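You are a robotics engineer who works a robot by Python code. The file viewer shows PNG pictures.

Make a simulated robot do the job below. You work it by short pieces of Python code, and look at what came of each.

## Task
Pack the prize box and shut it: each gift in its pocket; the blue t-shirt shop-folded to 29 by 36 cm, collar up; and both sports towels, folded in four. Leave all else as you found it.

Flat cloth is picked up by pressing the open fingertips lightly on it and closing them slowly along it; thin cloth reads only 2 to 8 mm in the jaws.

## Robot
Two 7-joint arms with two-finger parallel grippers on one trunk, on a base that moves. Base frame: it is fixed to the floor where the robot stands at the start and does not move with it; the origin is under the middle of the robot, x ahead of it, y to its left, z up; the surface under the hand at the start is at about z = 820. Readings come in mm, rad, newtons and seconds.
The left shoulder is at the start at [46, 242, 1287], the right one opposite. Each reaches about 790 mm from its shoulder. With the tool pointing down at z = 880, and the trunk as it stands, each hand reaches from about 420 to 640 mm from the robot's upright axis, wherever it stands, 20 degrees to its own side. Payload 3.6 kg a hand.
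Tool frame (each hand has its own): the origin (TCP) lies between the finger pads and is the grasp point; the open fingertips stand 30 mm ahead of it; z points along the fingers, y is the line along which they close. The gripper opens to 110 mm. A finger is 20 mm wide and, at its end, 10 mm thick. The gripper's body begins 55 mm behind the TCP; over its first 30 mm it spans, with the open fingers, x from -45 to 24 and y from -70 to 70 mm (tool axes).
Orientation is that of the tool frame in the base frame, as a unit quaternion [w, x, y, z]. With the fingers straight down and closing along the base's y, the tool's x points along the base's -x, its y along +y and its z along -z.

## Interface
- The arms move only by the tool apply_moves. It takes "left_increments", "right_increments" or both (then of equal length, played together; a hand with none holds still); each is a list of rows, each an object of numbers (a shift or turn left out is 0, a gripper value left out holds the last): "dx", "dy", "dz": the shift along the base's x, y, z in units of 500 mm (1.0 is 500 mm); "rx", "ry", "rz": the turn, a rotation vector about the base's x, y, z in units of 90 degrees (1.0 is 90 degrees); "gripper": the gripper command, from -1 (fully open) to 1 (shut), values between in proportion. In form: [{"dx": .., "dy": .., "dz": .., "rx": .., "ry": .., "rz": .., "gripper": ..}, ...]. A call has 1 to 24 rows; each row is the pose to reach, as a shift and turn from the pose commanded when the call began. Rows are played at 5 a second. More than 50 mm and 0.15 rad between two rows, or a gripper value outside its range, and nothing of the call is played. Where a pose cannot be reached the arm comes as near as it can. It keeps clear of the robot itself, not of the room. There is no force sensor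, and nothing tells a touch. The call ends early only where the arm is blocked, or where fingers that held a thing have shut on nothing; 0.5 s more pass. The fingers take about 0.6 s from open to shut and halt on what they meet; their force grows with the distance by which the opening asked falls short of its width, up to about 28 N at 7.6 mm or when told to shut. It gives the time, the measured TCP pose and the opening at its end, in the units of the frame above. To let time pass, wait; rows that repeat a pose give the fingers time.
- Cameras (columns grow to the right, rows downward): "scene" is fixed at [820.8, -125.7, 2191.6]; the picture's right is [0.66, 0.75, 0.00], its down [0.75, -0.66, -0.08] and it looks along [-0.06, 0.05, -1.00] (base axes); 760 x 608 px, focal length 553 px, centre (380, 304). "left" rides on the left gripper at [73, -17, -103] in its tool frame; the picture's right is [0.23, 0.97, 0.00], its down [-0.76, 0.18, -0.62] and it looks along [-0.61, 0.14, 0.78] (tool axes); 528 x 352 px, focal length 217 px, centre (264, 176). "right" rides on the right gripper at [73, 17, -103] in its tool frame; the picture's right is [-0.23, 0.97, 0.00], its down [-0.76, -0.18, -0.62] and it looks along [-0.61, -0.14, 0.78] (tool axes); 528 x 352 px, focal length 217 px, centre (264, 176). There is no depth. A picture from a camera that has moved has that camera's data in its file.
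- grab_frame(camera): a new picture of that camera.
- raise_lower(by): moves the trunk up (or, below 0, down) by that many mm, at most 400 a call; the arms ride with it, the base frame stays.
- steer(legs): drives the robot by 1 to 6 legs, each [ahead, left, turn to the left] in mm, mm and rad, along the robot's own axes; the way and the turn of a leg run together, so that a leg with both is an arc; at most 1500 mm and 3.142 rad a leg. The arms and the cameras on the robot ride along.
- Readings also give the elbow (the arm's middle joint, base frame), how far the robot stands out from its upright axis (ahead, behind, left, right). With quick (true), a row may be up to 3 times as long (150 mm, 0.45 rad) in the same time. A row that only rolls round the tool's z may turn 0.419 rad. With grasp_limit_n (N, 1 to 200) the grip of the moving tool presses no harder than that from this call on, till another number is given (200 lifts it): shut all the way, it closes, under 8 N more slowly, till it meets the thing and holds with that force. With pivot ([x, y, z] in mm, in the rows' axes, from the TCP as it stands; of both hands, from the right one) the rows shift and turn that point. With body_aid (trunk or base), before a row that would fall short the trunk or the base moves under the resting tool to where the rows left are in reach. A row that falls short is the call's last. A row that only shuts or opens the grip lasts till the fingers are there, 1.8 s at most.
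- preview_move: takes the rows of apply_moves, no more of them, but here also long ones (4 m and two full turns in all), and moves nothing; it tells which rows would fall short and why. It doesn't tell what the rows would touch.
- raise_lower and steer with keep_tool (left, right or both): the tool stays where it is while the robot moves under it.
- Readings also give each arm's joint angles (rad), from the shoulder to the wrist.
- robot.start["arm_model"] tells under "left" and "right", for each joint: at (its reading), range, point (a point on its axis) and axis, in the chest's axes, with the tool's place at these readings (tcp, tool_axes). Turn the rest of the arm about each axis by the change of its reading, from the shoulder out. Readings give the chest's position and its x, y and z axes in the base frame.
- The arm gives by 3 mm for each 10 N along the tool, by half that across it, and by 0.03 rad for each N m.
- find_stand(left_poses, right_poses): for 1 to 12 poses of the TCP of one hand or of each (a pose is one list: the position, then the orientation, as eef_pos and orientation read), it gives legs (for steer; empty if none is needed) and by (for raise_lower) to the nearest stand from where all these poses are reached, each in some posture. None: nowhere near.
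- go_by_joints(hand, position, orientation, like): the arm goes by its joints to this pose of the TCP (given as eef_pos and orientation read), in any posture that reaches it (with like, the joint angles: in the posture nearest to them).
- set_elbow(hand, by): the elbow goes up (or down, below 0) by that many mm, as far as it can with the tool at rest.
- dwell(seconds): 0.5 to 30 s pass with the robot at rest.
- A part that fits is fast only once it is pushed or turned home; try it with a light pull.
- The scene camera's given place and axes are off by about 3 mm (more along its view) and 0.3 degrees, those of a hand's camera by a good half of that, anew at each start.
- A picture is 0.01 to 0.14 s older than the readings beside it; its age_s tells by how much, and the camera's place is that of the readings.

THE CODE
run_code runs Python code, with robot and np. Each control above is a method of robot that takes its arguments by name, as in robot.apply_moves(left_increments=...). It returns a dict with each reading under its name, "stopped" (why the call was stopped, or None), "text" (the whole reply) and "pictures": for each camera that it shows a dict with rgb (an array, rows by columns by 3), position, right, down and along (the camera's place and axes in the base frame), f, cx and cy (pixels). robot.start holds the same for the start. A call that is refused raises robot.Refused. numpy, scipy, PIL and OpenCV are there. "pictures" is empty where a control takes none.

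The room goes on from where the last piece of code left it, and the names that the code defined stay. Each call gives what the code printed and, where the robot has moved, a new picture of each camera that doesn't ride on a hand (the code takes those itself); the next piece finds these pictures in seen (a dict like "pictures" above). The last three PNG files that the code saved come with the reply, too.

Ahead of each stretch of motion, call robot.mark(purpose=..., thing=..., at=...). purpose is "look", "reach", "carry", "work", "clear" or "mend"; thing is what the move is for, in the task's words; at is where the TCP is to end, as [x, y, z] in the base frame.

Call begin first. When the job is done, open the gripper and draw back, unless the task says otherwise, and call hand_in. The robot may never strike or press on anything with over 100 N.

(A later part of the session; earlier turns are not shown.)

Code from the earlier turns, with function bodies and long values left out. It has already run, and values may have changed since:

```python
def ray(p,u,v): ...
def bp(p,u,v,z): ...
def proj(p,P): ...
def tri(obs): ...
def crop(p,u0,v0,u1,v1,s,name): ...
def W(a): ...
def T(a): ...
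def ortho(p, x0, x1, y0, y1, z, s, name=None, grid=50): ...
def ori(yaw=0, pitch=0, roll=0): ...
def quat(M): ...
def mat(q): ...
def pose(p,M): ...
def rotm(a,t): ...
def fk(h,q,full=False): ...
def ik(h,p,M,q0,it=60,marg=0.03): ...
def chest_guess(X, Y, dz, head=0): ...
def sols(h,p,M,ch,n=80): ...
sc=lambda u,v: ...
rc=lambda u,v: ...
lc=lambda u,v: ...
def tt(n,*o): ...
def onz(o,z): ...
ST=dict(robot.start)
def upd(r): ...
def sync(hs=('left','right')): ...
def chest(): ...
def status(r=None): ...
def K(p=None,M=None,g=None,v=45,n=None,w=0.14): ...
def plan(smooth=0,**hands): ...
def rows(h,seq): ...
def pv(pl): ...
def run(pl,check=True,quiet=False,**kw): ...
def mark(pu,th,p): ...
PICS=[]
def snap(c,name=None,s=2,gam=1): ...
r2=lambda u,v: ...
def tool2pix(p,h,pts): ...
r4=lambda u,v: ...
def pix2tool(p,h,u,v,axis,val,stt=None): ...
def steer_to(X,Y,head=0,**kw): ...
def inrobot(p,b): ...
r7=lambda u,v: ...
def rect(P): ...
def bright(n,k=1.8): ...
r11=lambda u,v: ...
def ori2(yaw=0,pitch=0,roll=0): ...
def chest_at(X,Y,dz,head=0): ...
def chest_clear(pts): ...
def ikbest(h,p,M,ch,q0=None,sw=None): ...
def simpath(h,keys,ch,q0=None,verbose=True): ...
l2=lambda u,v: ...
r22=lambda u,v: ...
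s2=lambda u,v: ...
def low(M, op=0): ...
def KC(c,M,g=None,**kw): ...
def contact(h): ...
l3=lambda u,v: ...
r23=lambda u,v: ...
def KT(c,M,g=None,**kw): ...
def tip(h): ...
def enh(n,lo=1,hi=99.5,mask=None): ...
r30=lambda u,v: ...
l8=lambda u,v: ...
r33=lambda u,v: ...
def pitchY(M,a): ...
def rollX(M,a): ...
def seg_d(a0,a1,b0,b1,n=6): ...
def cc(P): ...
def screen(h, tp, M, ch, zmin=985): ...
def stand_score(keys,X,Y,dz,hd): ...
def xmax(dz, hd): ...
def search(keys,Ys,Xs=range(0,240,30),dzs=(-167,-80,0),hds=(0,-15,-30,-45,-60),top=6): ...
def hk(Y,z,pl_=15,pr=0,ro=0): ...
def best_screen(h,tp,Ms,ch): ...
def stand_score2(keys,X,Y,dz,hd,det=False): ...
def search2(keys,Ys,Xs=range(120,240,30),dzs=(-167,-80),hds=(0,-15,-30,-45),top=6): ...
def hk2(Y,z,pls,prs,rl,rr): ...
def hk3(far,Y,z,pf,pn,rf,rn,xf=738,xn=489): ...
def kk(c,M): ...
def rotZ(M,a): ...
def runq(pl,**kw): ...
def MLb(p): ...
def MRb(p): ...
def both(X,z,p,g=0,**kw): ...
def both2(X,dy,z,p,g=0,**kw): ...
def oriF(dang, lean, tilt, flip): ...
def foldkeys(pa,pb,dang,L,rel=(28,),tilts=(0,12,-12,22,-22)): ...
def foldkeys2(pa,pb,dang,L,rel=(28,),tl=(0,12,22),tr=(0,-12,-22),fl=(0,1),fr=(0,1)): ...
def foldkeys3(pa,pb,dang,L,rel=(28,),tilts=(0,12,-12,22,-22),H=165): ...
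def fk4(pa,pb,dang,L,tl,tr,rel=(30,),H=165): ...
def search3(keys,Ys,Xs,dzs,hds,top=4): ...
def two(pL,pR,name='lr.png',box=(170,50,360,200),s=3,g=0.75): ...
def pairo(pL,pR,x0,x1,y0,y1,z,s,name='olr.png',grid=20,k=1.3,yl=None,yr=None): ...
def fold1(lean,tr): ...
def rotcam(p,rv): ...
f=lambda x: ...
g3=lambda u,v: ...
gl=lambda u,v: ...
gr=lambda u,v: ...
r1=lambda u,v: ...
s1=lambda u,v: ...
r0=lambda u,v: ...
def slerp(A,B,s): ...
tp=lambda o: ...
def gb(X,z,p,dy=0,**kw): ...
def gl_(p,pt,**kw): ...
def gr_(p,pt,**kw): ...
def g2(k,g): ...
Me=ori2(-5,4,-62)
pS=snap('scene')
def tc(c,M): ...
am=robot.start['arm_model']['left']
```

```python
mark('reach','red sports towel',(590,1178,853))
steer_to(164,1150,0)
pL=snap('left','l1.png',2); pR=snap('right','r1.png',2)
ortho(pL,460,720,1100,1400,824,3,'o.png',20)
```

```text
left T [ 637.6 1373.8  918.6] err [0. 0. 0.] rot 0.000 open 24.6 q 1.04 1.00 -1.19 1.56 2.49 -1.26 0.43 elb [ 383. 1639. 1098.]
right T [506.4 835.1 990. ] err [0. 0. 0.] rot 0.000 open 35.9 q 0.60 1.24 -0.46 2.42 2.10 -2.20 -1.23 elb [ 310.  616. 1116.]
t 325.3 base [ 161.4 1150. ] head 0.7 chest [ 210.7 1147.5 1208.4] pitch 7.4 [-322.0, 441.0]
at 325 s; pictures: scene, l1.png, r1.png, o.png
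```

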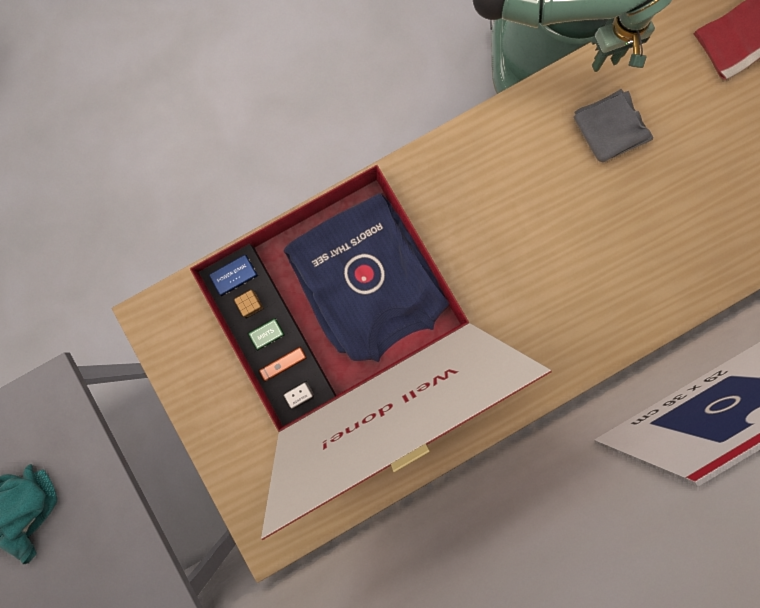

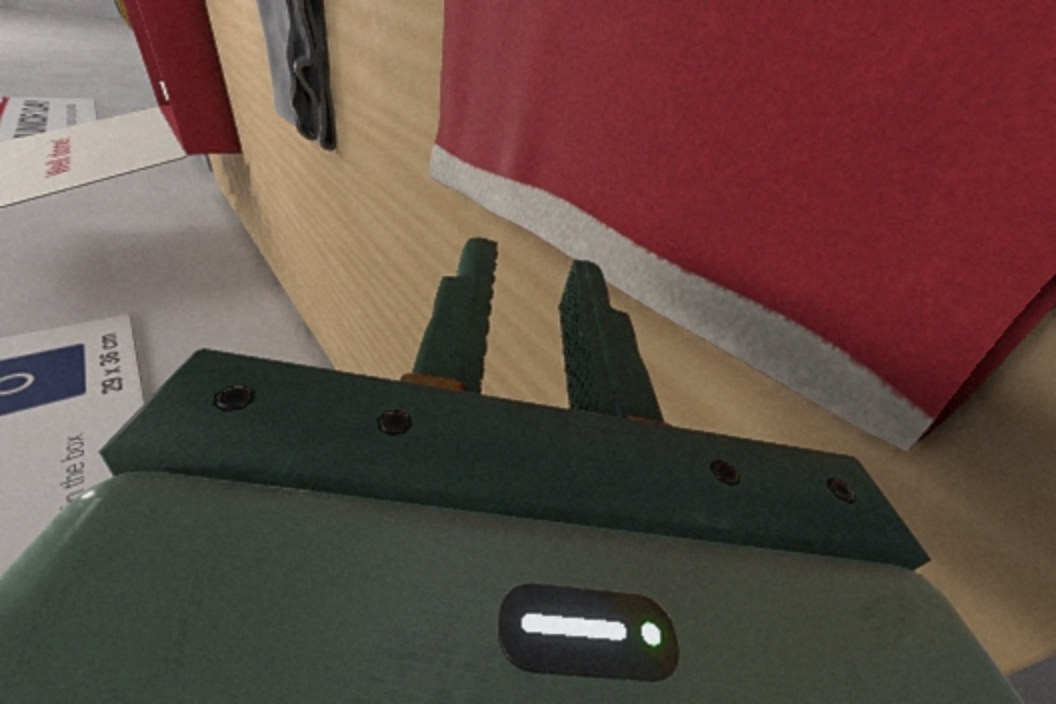

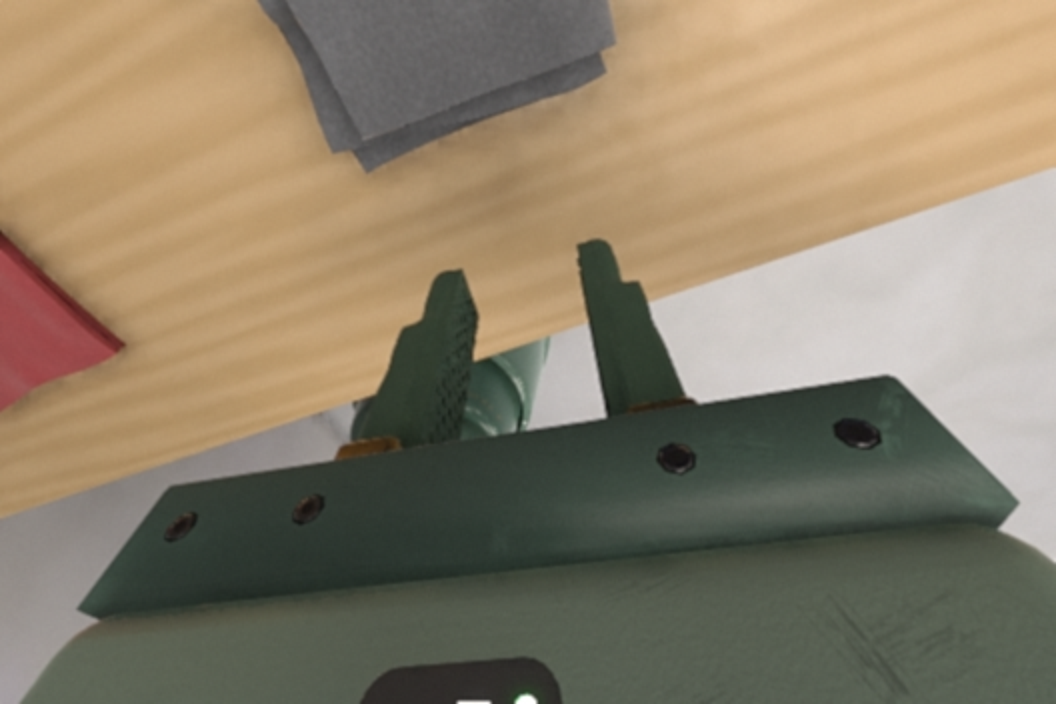

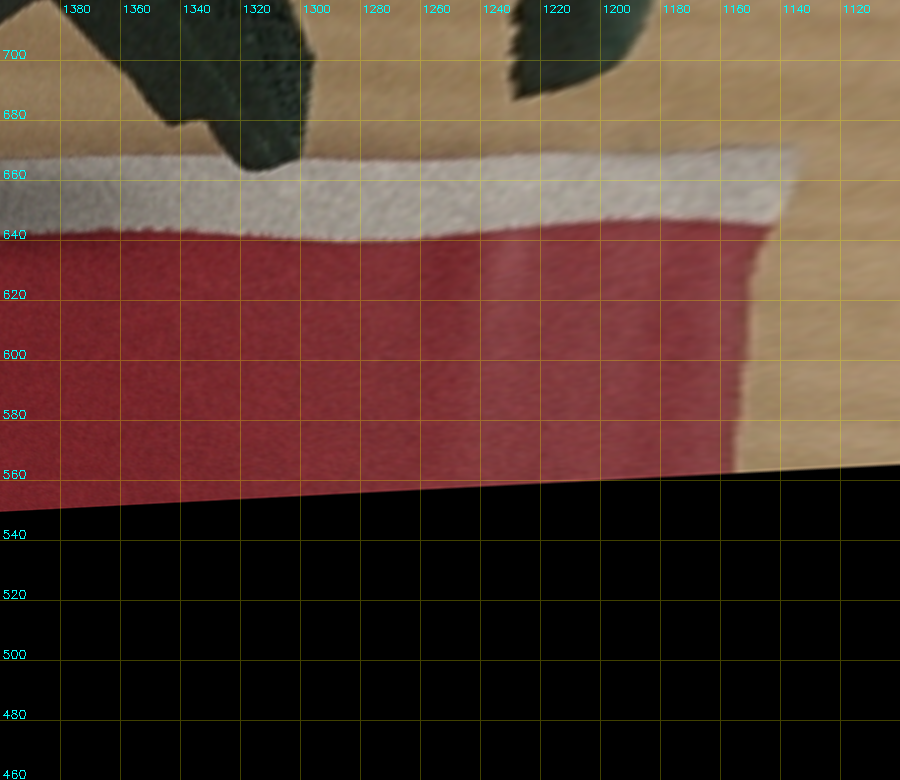

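```python
ML0=ori2(0,4,6)
run(plan(smooth=1,left=[KT((600,1215,905),ori2(-1,4,-4),32,v=40),KT((591,1181,875),ML0,32,v=30)]))
pL=snap('left','l1.png',2)
ortho(pL,500,700,1110,1260,824,4.5,'o.png',10)
ortho(pR,480,700,1110,1260,824,4.5,'o2.png',10)
```

```text
left T [ 588.7 1178.2  904.3] err [-0.2  0.4 -0.5] rot 0.003 open 30.8 q 1.58 0.23 -1.79 1.74 1.87 -1.74 2.08 elb [ 535. 1437. 1162.]
right T [506.4 835.1 990.1] err [0.  0.  0.1] rot 0.002 open 35.9 q 0.60 1.24 -0.46 2.42 2.10 -2.20 -1.23 elb [ 310.  616. 1116.]
t 328.2 base [ 161.4 1149.7] head 0.7 chest [ 210.7 1147.7 1208.4] pitch 7.4 [-322.0, 441.0]
at 328 s; pictures: scene, l1.png, o.png, o2.png
```

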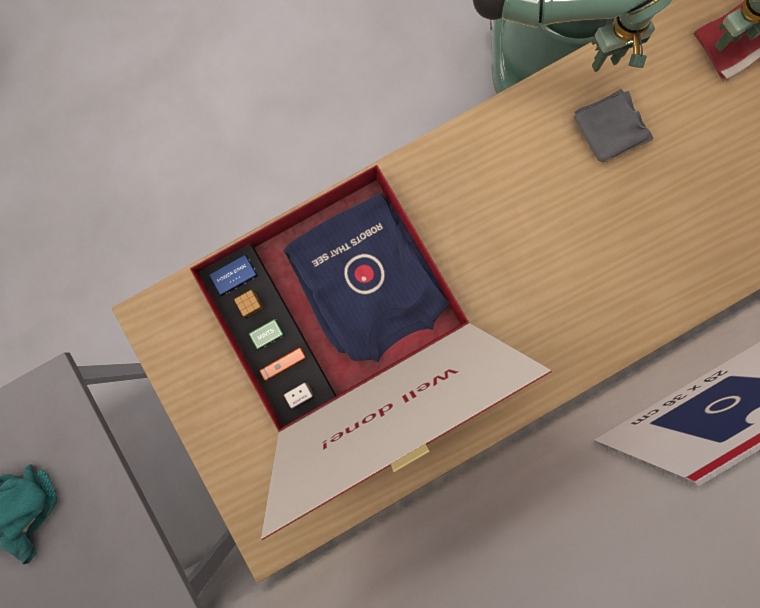

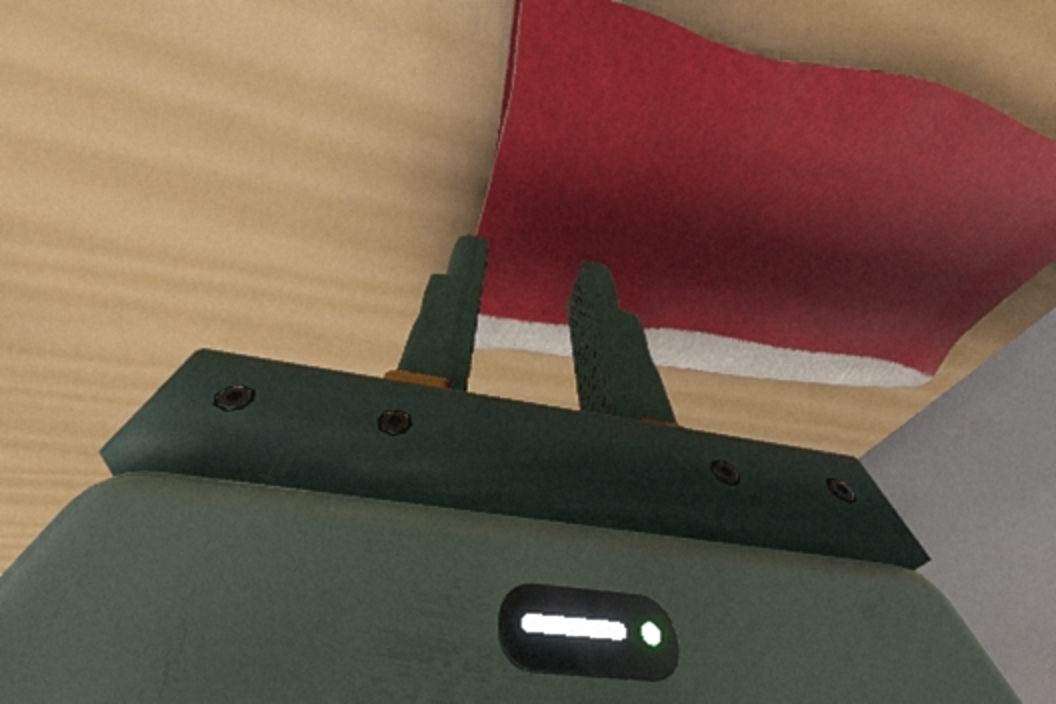

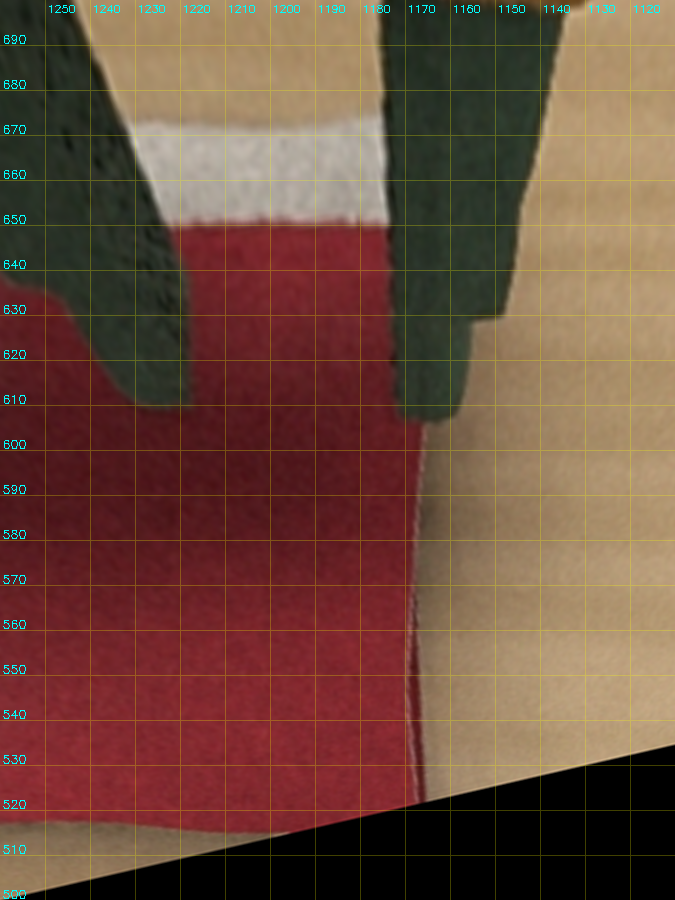

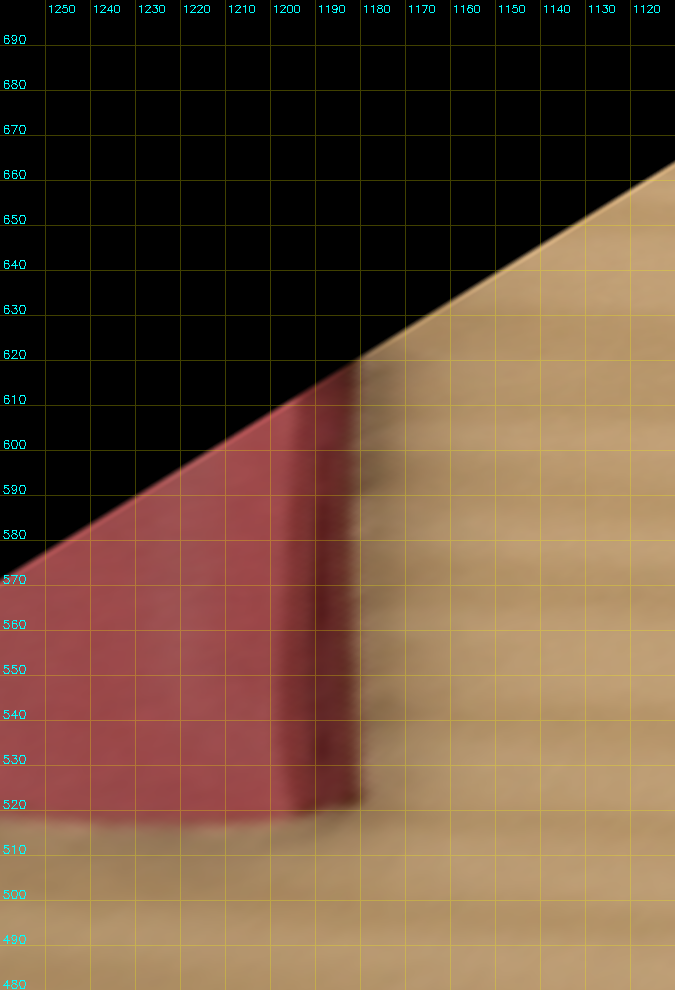

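```python
pL0=PICS[-3]; print(pL0['cam'])
for uv in [(467,210),(527,136),(455,224),(527,150)]: print(onz((pL0,)+uv,826), onz((pL0,)+uv,823))
c0=np.array([593,1180,822.5]);ey=np.array([0,1.,0])
run(plan(left=[KT(c0+[0,0,12],ML0,32,v=25),KT(c0,ML0,32,v=7)]))
print(tip('left'))
p1=snap('left','l0.png',2)
```

```text
left
[ 648.4 1461.5  826. ] [ 649.9 1461.7  823. ]
[ 599.2 1458.   826. ] [ 599.8 1458.1  823. ]
[ 660.9 1462.2  826. ] [ 662.6 1462.4  823. ]
[ 605.2 1461.8  826. ] [ 605.9 1462.   823. ]
left T [ 590.2 1177.2  855.2] err [-0.8  0.3  2.9] rot 0.007 open 30.2 q 1.47 0.21 -1.82 1.66 1.74 -1.67 2.02 elb [ 528. 1431. 1128.]
right T [505.9 835.2 990.2] err [-0.4  0.1  0.2] rot 0.002 open 35.9 q 0.60 1.24 -0.46 2.42 2.10 -2.20 -1.23 elb [ 310.  616. 1116.]
t 329.9 base [ 161.4 1149.7] head 0.7 chest [ 210.1 1147.7 1208.4] pitch 7.4 [-322.0, 441.0]
[ 592.4 1180.3  825.4]
at 330 s; pictures: scene, l0.png
```

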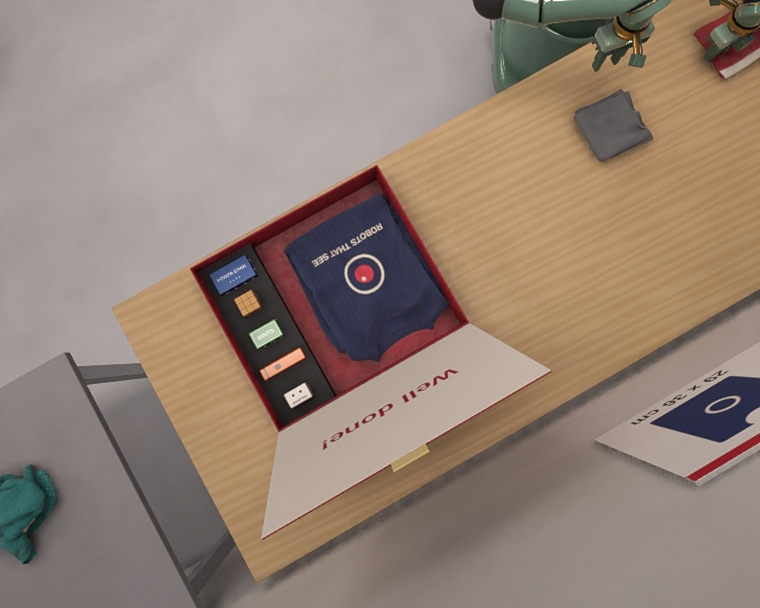

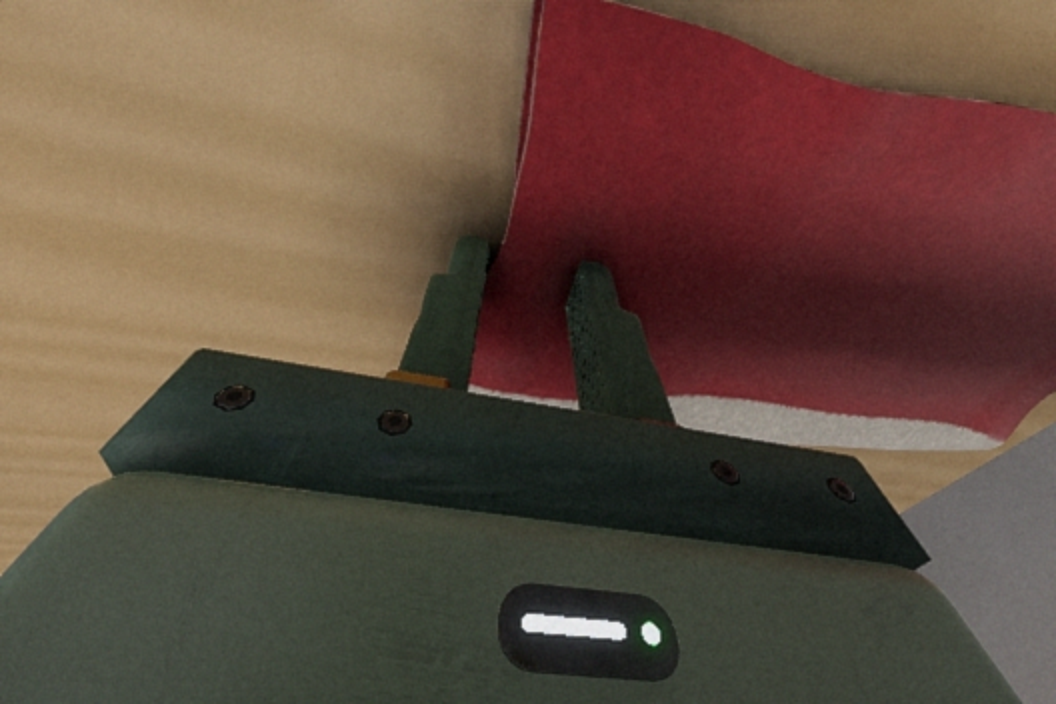

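```python
crop(p1,205,80,325,200,8,'c.png'); bright('c.png',2.0)
```

```text
at 330 s; pictures: c.png
```

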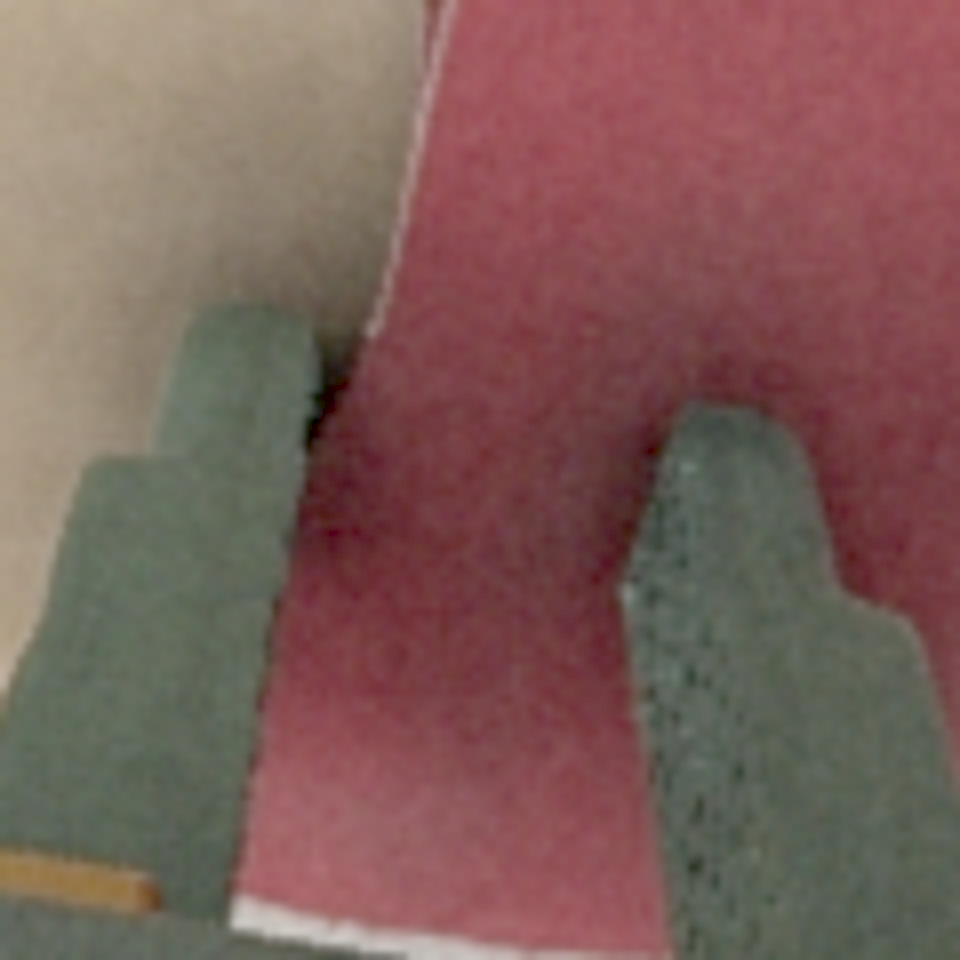

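```python
runq(plan(left=[KT(c0+ey*9+[0,0,-0.3],ML0,12,n=6),KT(c0+ey*12,ML0,0,n=2),KT(c0+ey*12+[0,0,0.8],ML0,0,n=2)]))
p1=snap('left','l1.png',2)
```

```text
left T [ 590.6 1188.   856.2] err [-0.3 -0.8  3.1] rot 0.005 open 6.8 q 1.48 0.25 -1.82 1.69 1.73 -1.67 2.02 elb [ 527. 1441. 1130.]
right T [505.9 834.9 990.2] err [-0.5 -0.2  0.2] rot 0.000 open 35.9 q 0.60 1.24 -0.46 2.42 2.10 -2.20 -1.23 elb [ 310.  616. 1116.]
t 332.0 base [ 161.4 1149.7] head 0.7 chest [ 210.1 1147.  1208. ] pitch 7.4 [-322.0, 441.0]
at 332 s; pictures: scene, l1.png
```

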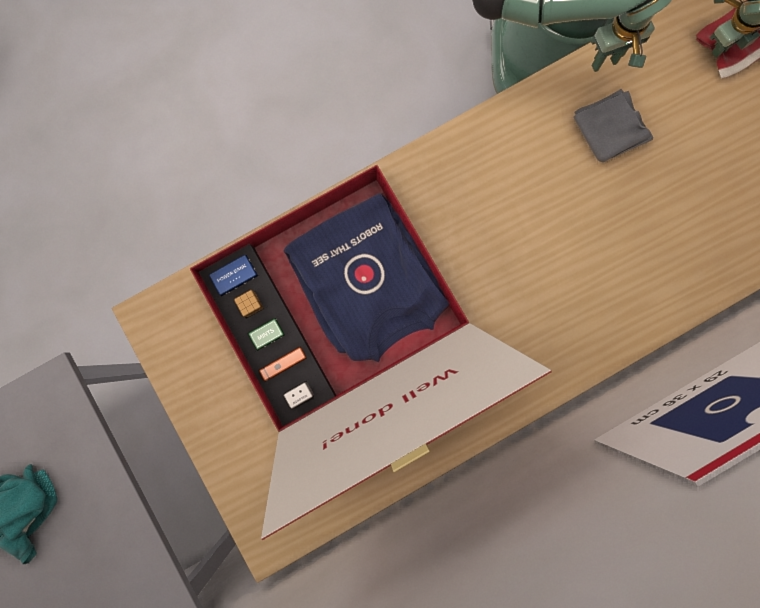

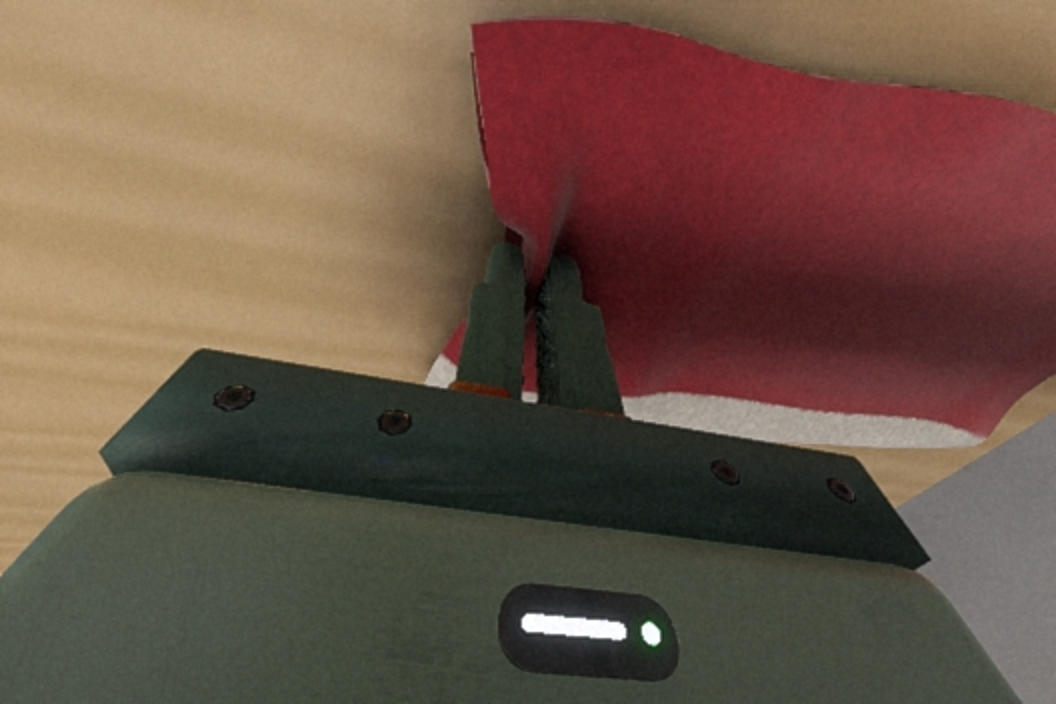

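```python
mark('work','red sports towel',(593,1438,858))
runq(plan(left=[KT((593,1194,838),ML0,0,v=8),KT((593,1202,860),ori2(0,4,3),0,v=14)]))
p1=snap('left','l1.png',2);pR=snap('right');crop(pR,0,60,130,230,6,'c.png')
```

```text
left T [ 590.1 1200.9  890. ] err [-0.8  0.5  0.1] rot 0.004 open 4.3 q 1.54 0.33 -1.79 1.79 1.78 -1.67 2.02 elb [ 526. 1467. 1150.]
right T [506.4 835.1 990.2] err [0.  0.  0.2] rot 0.003 open 35.9 q 0.60 1.24 -0.46 2.42 2.10 -2.20 -1.23 elb [ 310.  616. 1116.]
t 333.3 base [ 161.4 1149.7] head 0.7 chest [ 210.7 1147.4 1208.3] pitch 7.4 [-322.0, 441.0]
at 333 s; pictures: scene, l1.png, c.png
```

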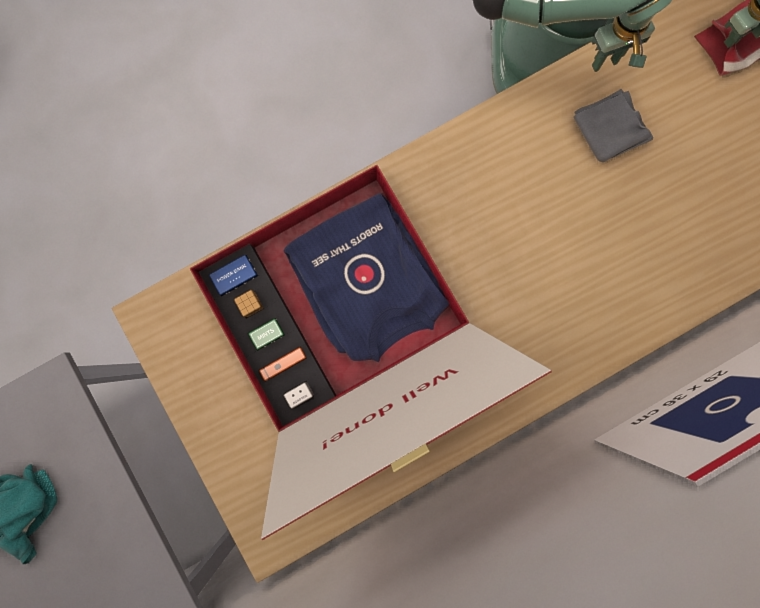

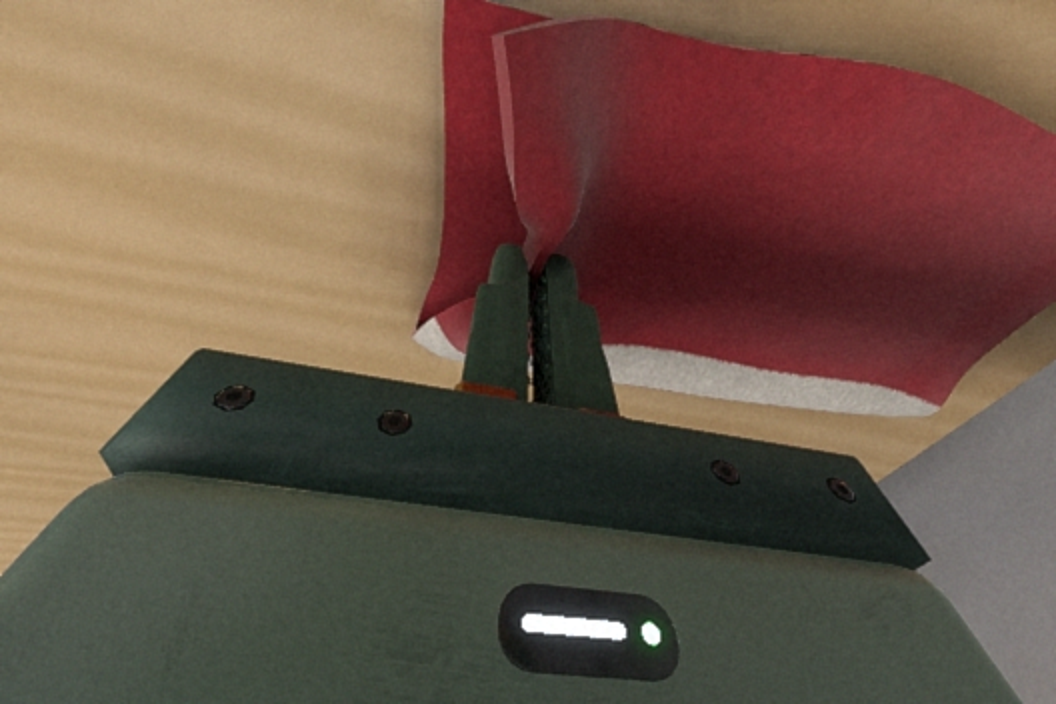

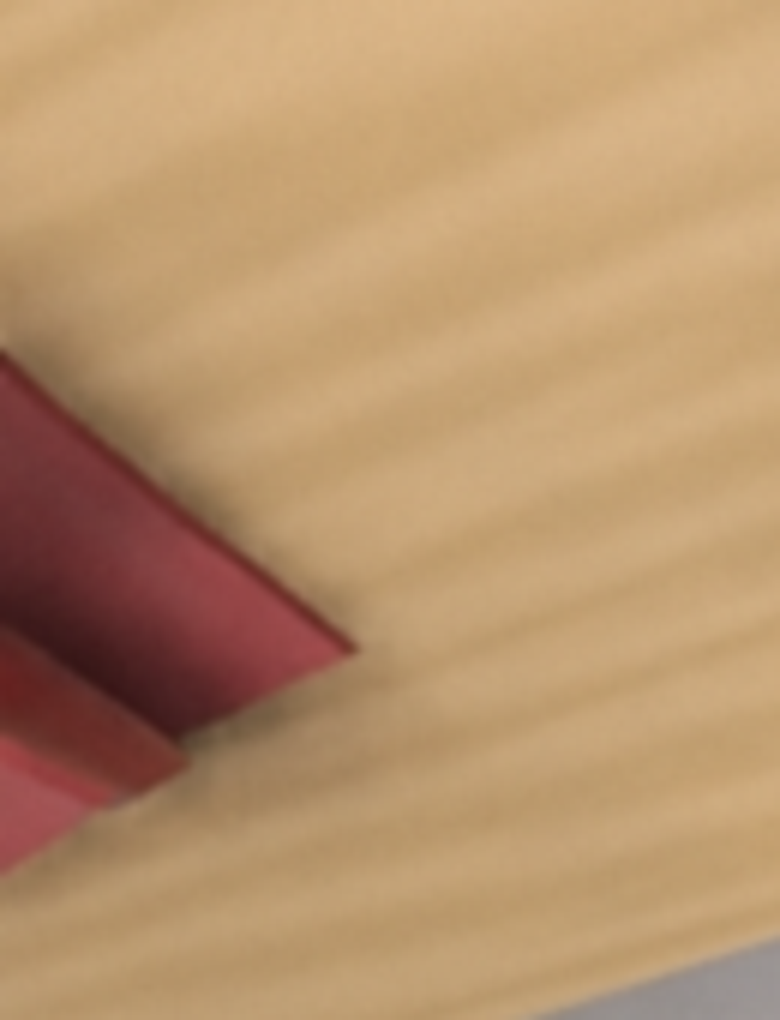

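```python
ortho(p1,500,700,1110,1260,823,4.5,'o.png',10)
```

```text
at 333 s; pictures: o.png
```

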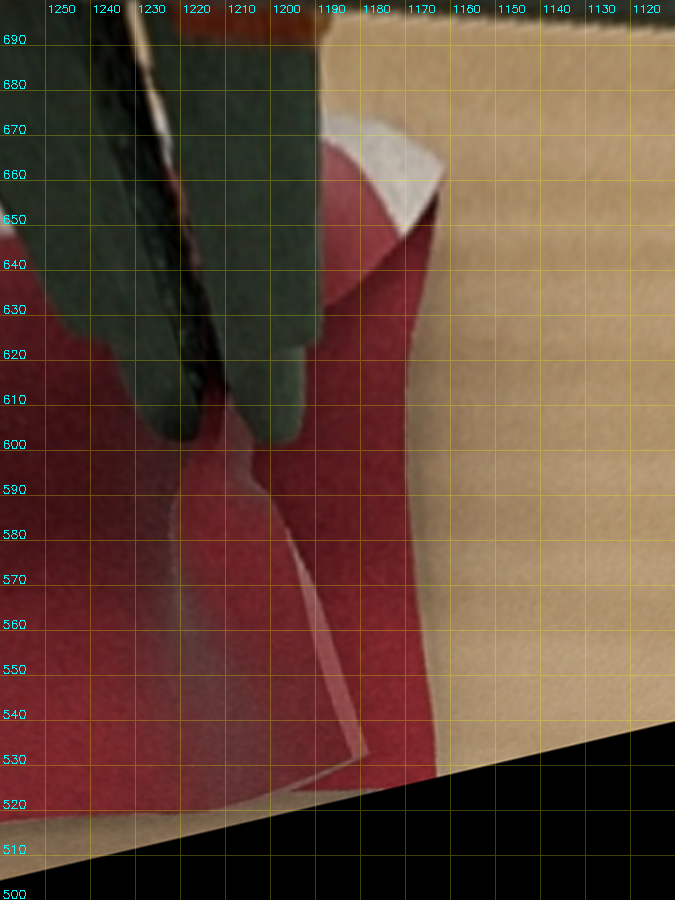

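```python
mark('mend','red sports towel',(593,1184,853))
ML1=ori2(0,4,6)
run(plan(left=[KT((593,1194,834),ML1,0,v=12),KT((593,1190,835),ML1,30,n=3),KT((593,1184,843),ML1,42,n=2)]))
p1=snap('left','l1.png',2);ortho(p1,500,700,1110,1260,824,4.5,'o.png',10)
```

```text
left T [ 590.5 1181.9  872.3] err [-0.4  1.  -0.5] rot 0.004 open 41.9 q 1.51 0.23 -1.82 1.70 1.79 -1.69 2.04 elb [ 530. 1437. 1142.]
right T [506.3 835.2 990.2] err [-0.   0.1  0.2] rot 0.002 open 35.9 q 0.60 1.24 -0.46 2.42 2.10 -2.20 -1.23 elb [ 310.  616. 1116.]
t 335.2 base [ 161.5 1149.7] head 0.7 chest [ 210.7 1147.3 1208.3] pitch 7.4 [-322.0, 441.0]
at 335 s; pictures: scene, l1.png, o.png
```

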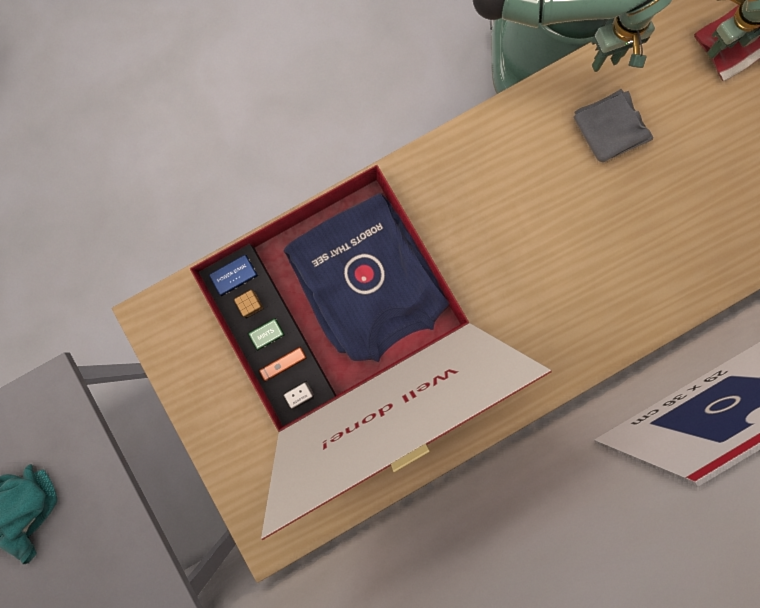

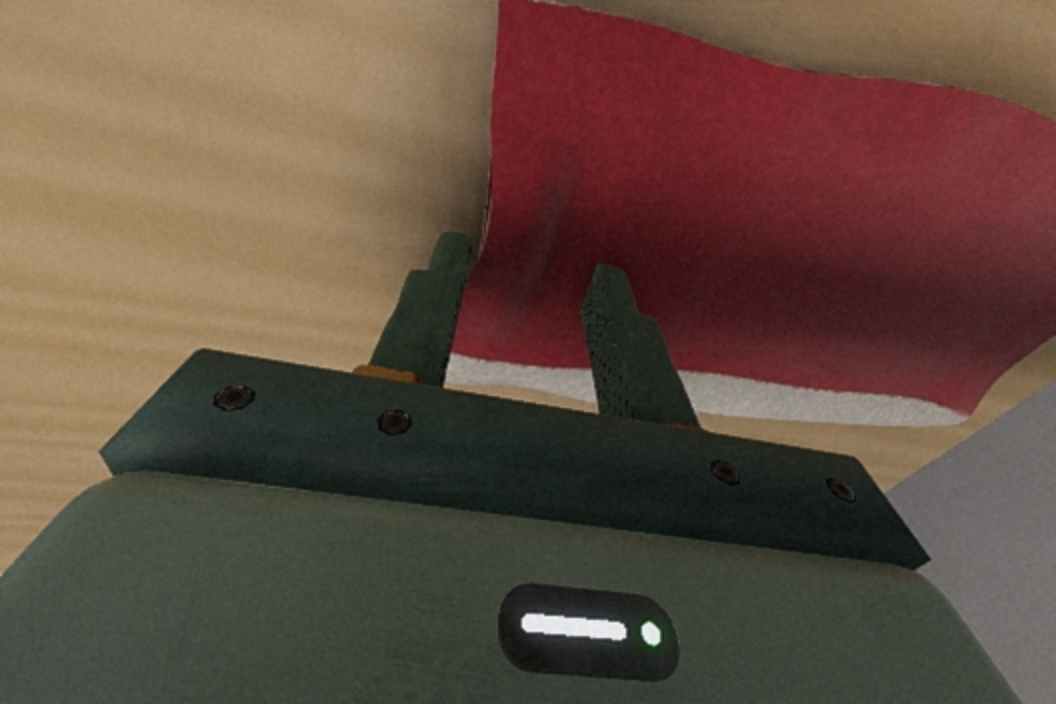

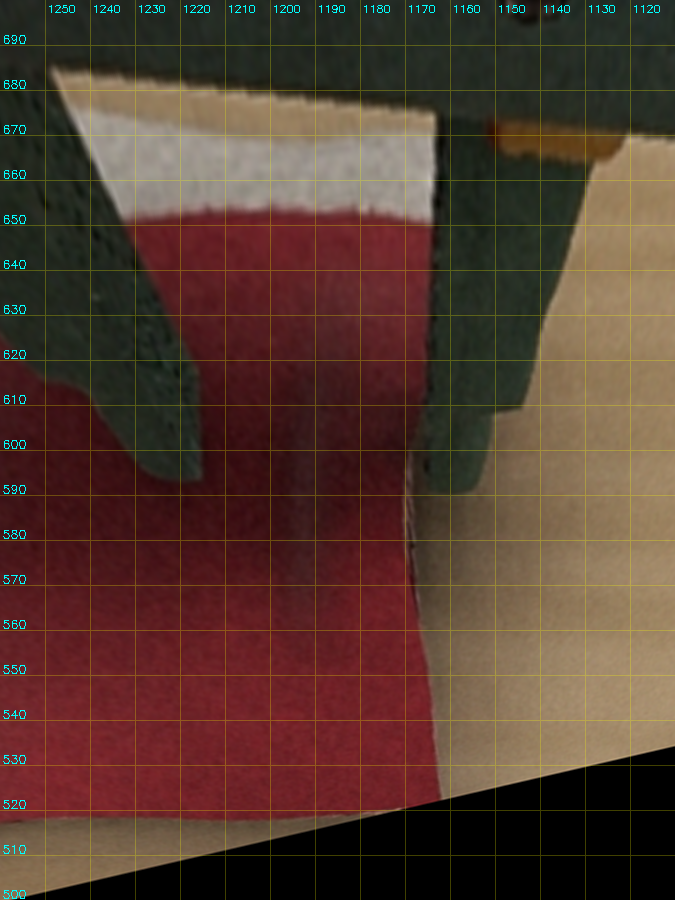

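```python
ML1=ori2(0,4,5)
c0=np.array([591,1189.5,822.0])
run(plan(left=[KT(c0+[0,0,10],ML1,52,n=2),KT(c0,ML1,52,v=6)]))
print(tip('left'))
p1=snap('left','l0.png',2)
runq(plan(left=[KT(c0+ey*15+[0,0,-0.7],ML1,22,n=7)]))
p1=snap('left','l1.png',2)
```

```text
left T [ 588.3 1187.   854.6] err [-0.6  0.2  2.8] rot 0.004 open 52.1 q 1.47 0.25 -1.83 1.70 1.72 -1.65 2.02 elb [ 527. 1443. 1129.]
right T [506.1 835.  990.1] err [-0.3 -0.1  0.1] rot 0.002 open 35.9 q 0.60 1.24 -0.46 2.42 2.09 -2.20 -1.23 elb [ 310.  616. 1116.]
t 336.5 base [ 161.5 1149.7] head 0.7 chest [ 210.4 1147.3 1208.4] pitch 7.4 [-322.0, 441.0]
[ 590.5 1189.6  824.8]
left T [ 588.1 1200.8  855.2] err [-0.8 -1.1  4.1] rot 0.004 open 21.9 q 1.47 0.30 -1.83 1.73 1.71 -1.64 2.00 elb [ 524. 1457. 1130.]
right T [505.8 834.5 989.7] err [-0.6 -0.5 -0.3] rot 0.002 open 35.9 q 0.60 1.24 -0.46 2.42 2.10 -2.20 -1.23 elb [ 310.  616. 1116.]
t 338.5 base [ 161.4 1149.7] head 0.7 chest [ 210.  1147.1 1208.4] pitch 7.4 [-322.0, 441.0]
at 339 s; pictures: scene, l0.png, l1.png
```

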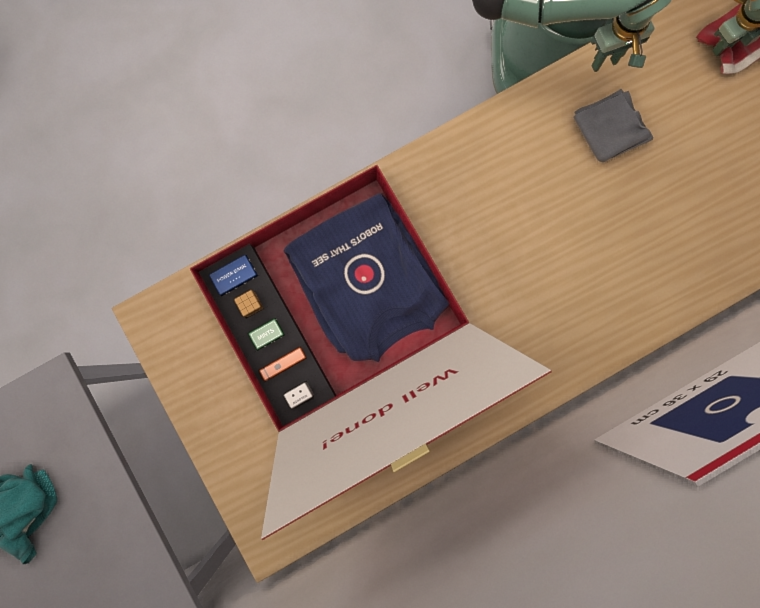

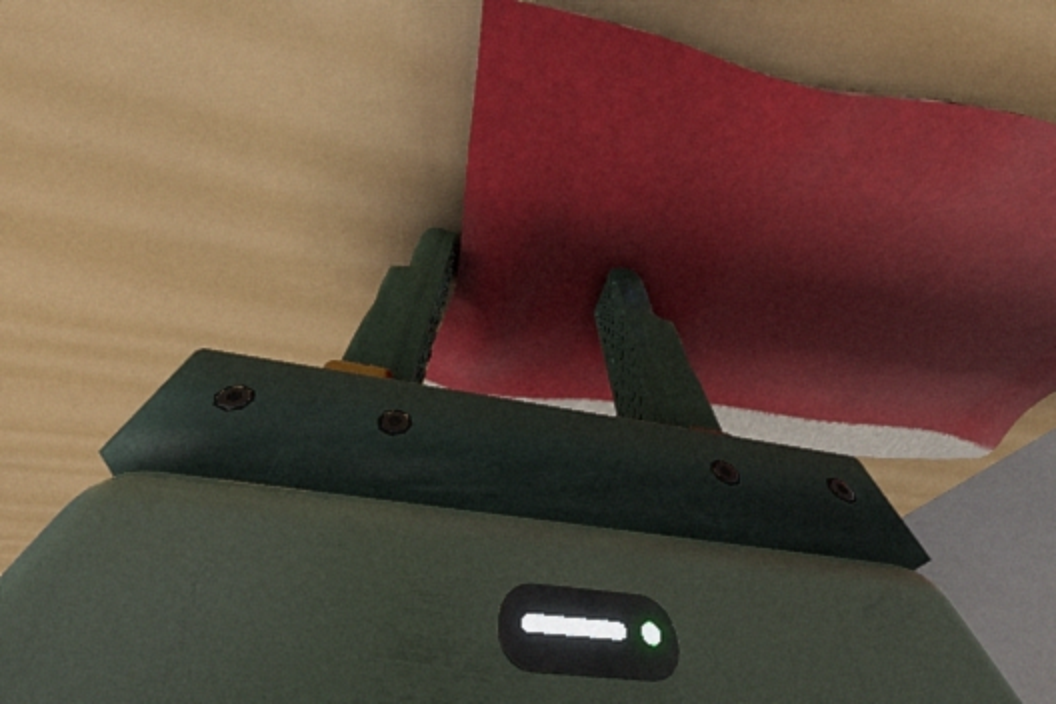

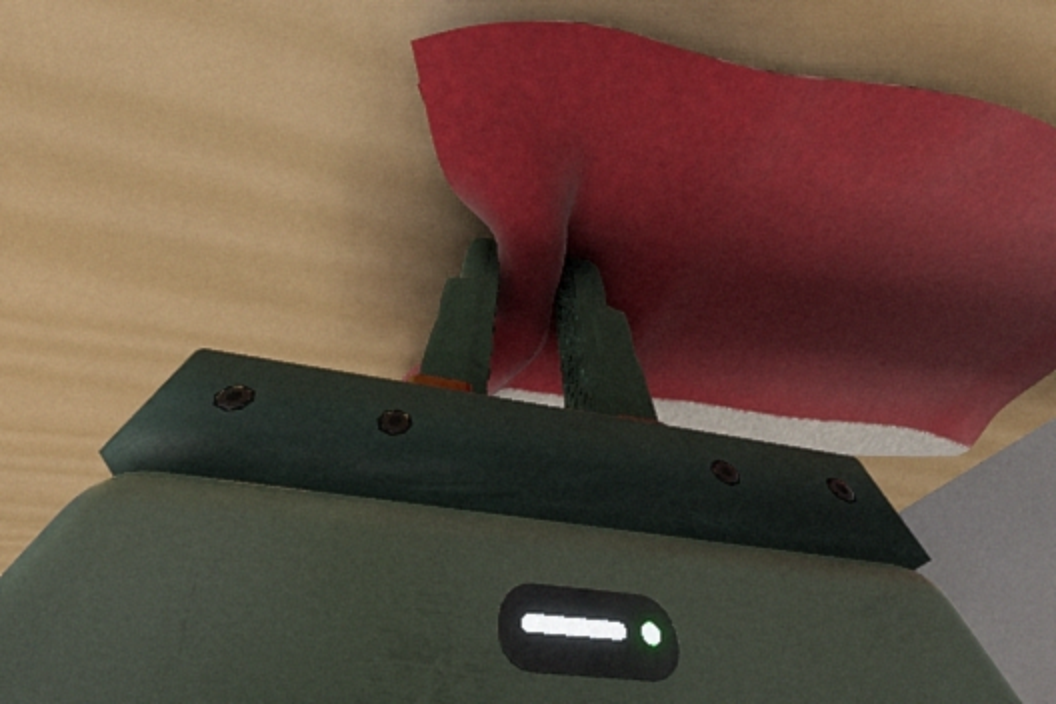

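```python
runq(plan(left=[KT(c0+ey*20+[0,0,-0.5],ML1,10,n=3),KT(c0+ey*22,ML1,0,n=2),KT(c0+ey*22+[0,0,0.8],ML1,0,n=2)]))
mark('work','red sports towel',(593,1420,858))
runq(plan(left=[KT((591,1213,838),ML1,0,v=8),KT((592,1222,862),ori2(0,4,2),0,v=14)]))
p1=snap('left','l1.png',2);pR=snap('right');crop(pR,0,60,130,230,5,'c.png')
```

```text
left T [ 589.  1207.7  856.8] err [ 0.1 -1.1  4.2] rot 0.011 open 11.9 q 1.48 0.33 -1.83 1.75 1.70 -1.64 2.00 elb [ 522. 1465. 1131.]
right T [505.8 834.6 989.8] err [-0.5 -0.4 -0.2] rot 0.000 open 35.9 q 0.60 1.24 -0.46 2.42 2.10 -2.20 -1.23 elb [ 310.  616. 1116.]
t 340.0 base [ 161.5 1149.7] head 0.7 chest [ 210.1 1147.1 1208.4] pitch 7.4 [-322.0, 441.0]
left T [ 589.3 1222.1  892.2] err [-0.6  1.2  0.3] rot 0.003 open 10.8 q 1.54 0.41 -1.79 1.84 1.77 -1.64 1.98 elb [ 520. 1490. 1153.]
right T [506.4 835.1 990.2] err [0.  0.  0.2] rot 0.002 open 35.9 q 0.60 1.24 -0.46 2.42 2.10 -2.20 -1.23 elb [ 310.  616. 1116.]
t 341.2 base [ 161.5 1149.7] head 0.7 chest [ 210.8 1147.7 1208.4] pitch 7.4 [-322.0, 441.0]
at 341 s; pictures: scene, l1.png, c.png
```

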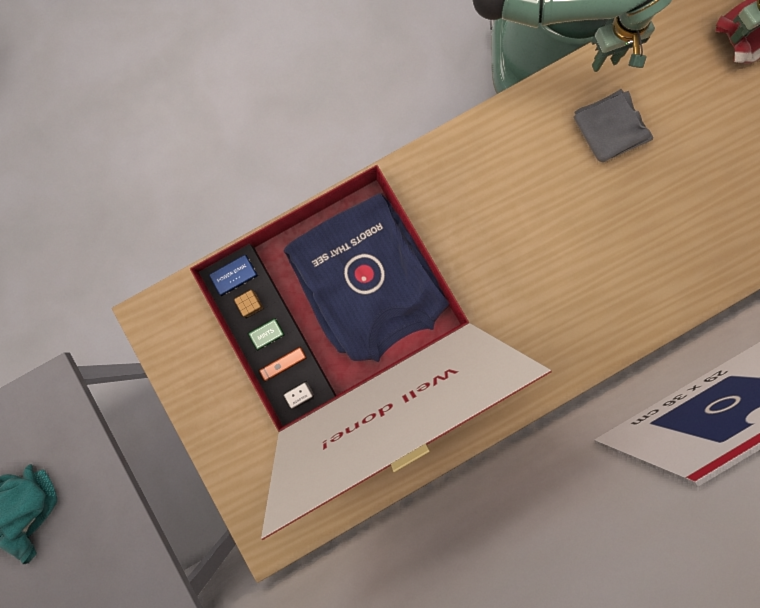

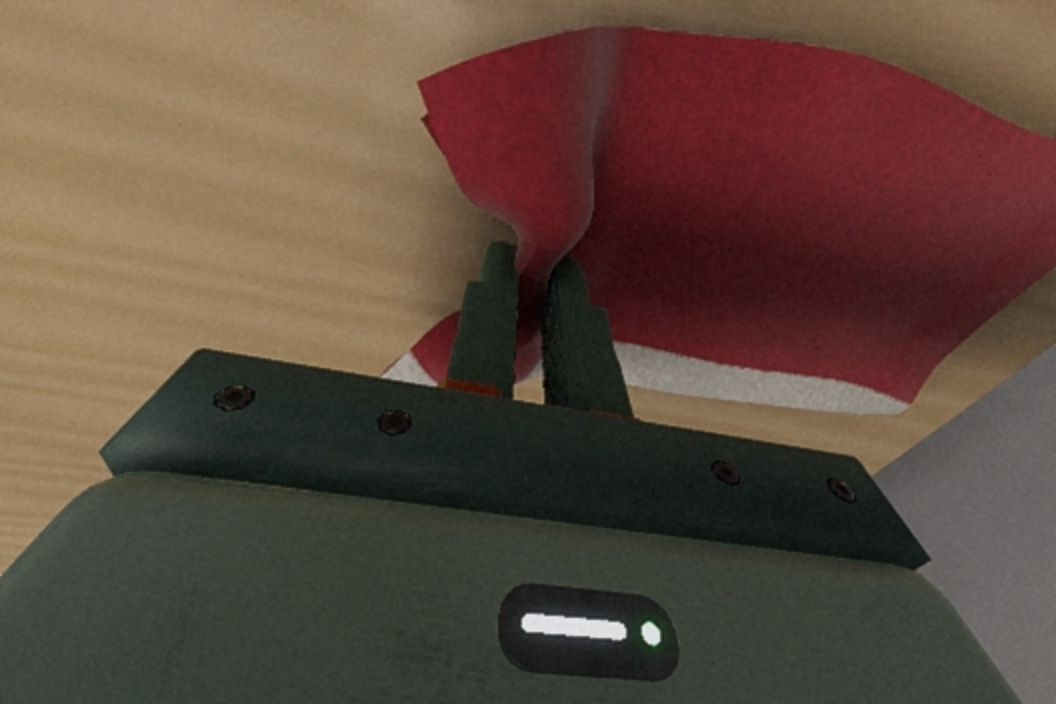

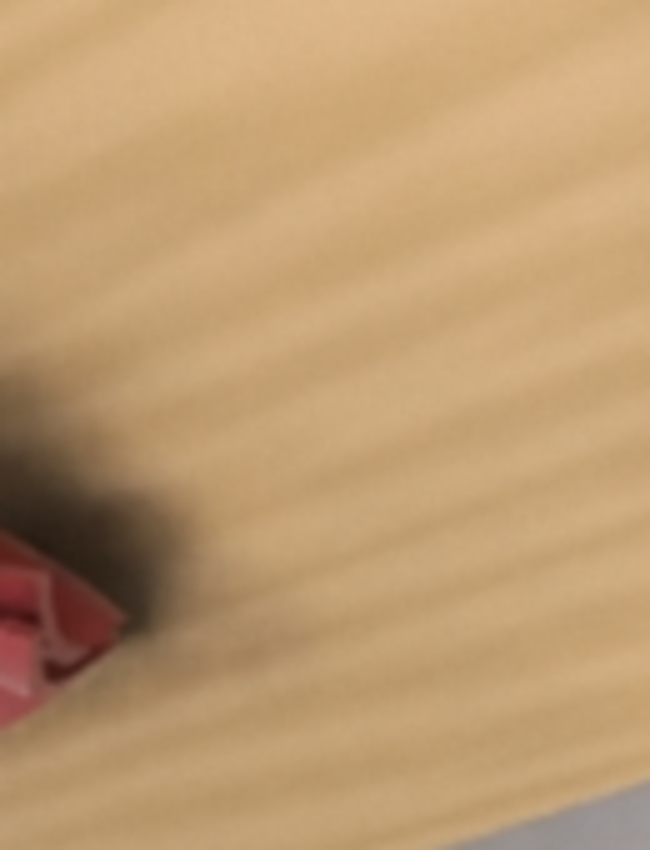

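```python
pl=plan(smooth=1,left=[KT((592,1260,900),ori2(0,4,-10),0,v=25),KT((593,1315,914),ori2(0,4,-27),0,v=25),KT((593,1368,897),ori2(0,4,-44),0,v=22),KT((593,1404,870),ori2(0,4,-60),0,v=16)])
runq(pl)
p1=snap('left','l1.png',2)
```

```text
left T [ 591.6 1431.1  885.6] err [-0.3  1.2  0.6] rot 0.008 open 9.2 q 0.90 1.17 -1.25 1.55 2.80 -1.18 0.04 elb [ 333. 1667. 1107.]
right T [506.2 835.1 990.1] err [-0.1  0.1  0.1] rot 0.002 open 35.9 q 0.60 1.24 -0.46 2.42 2.10 -2.20 -1.23 elb [ 310.  616. 1116.]
t 344.4 base [ 161.5 1149.7] head 0.7 chest [ 210.7 1147.7 1208.4] pitch 7.4 [-322.0, 441.0]
at 344 s; pictures: scene, l1.png
```

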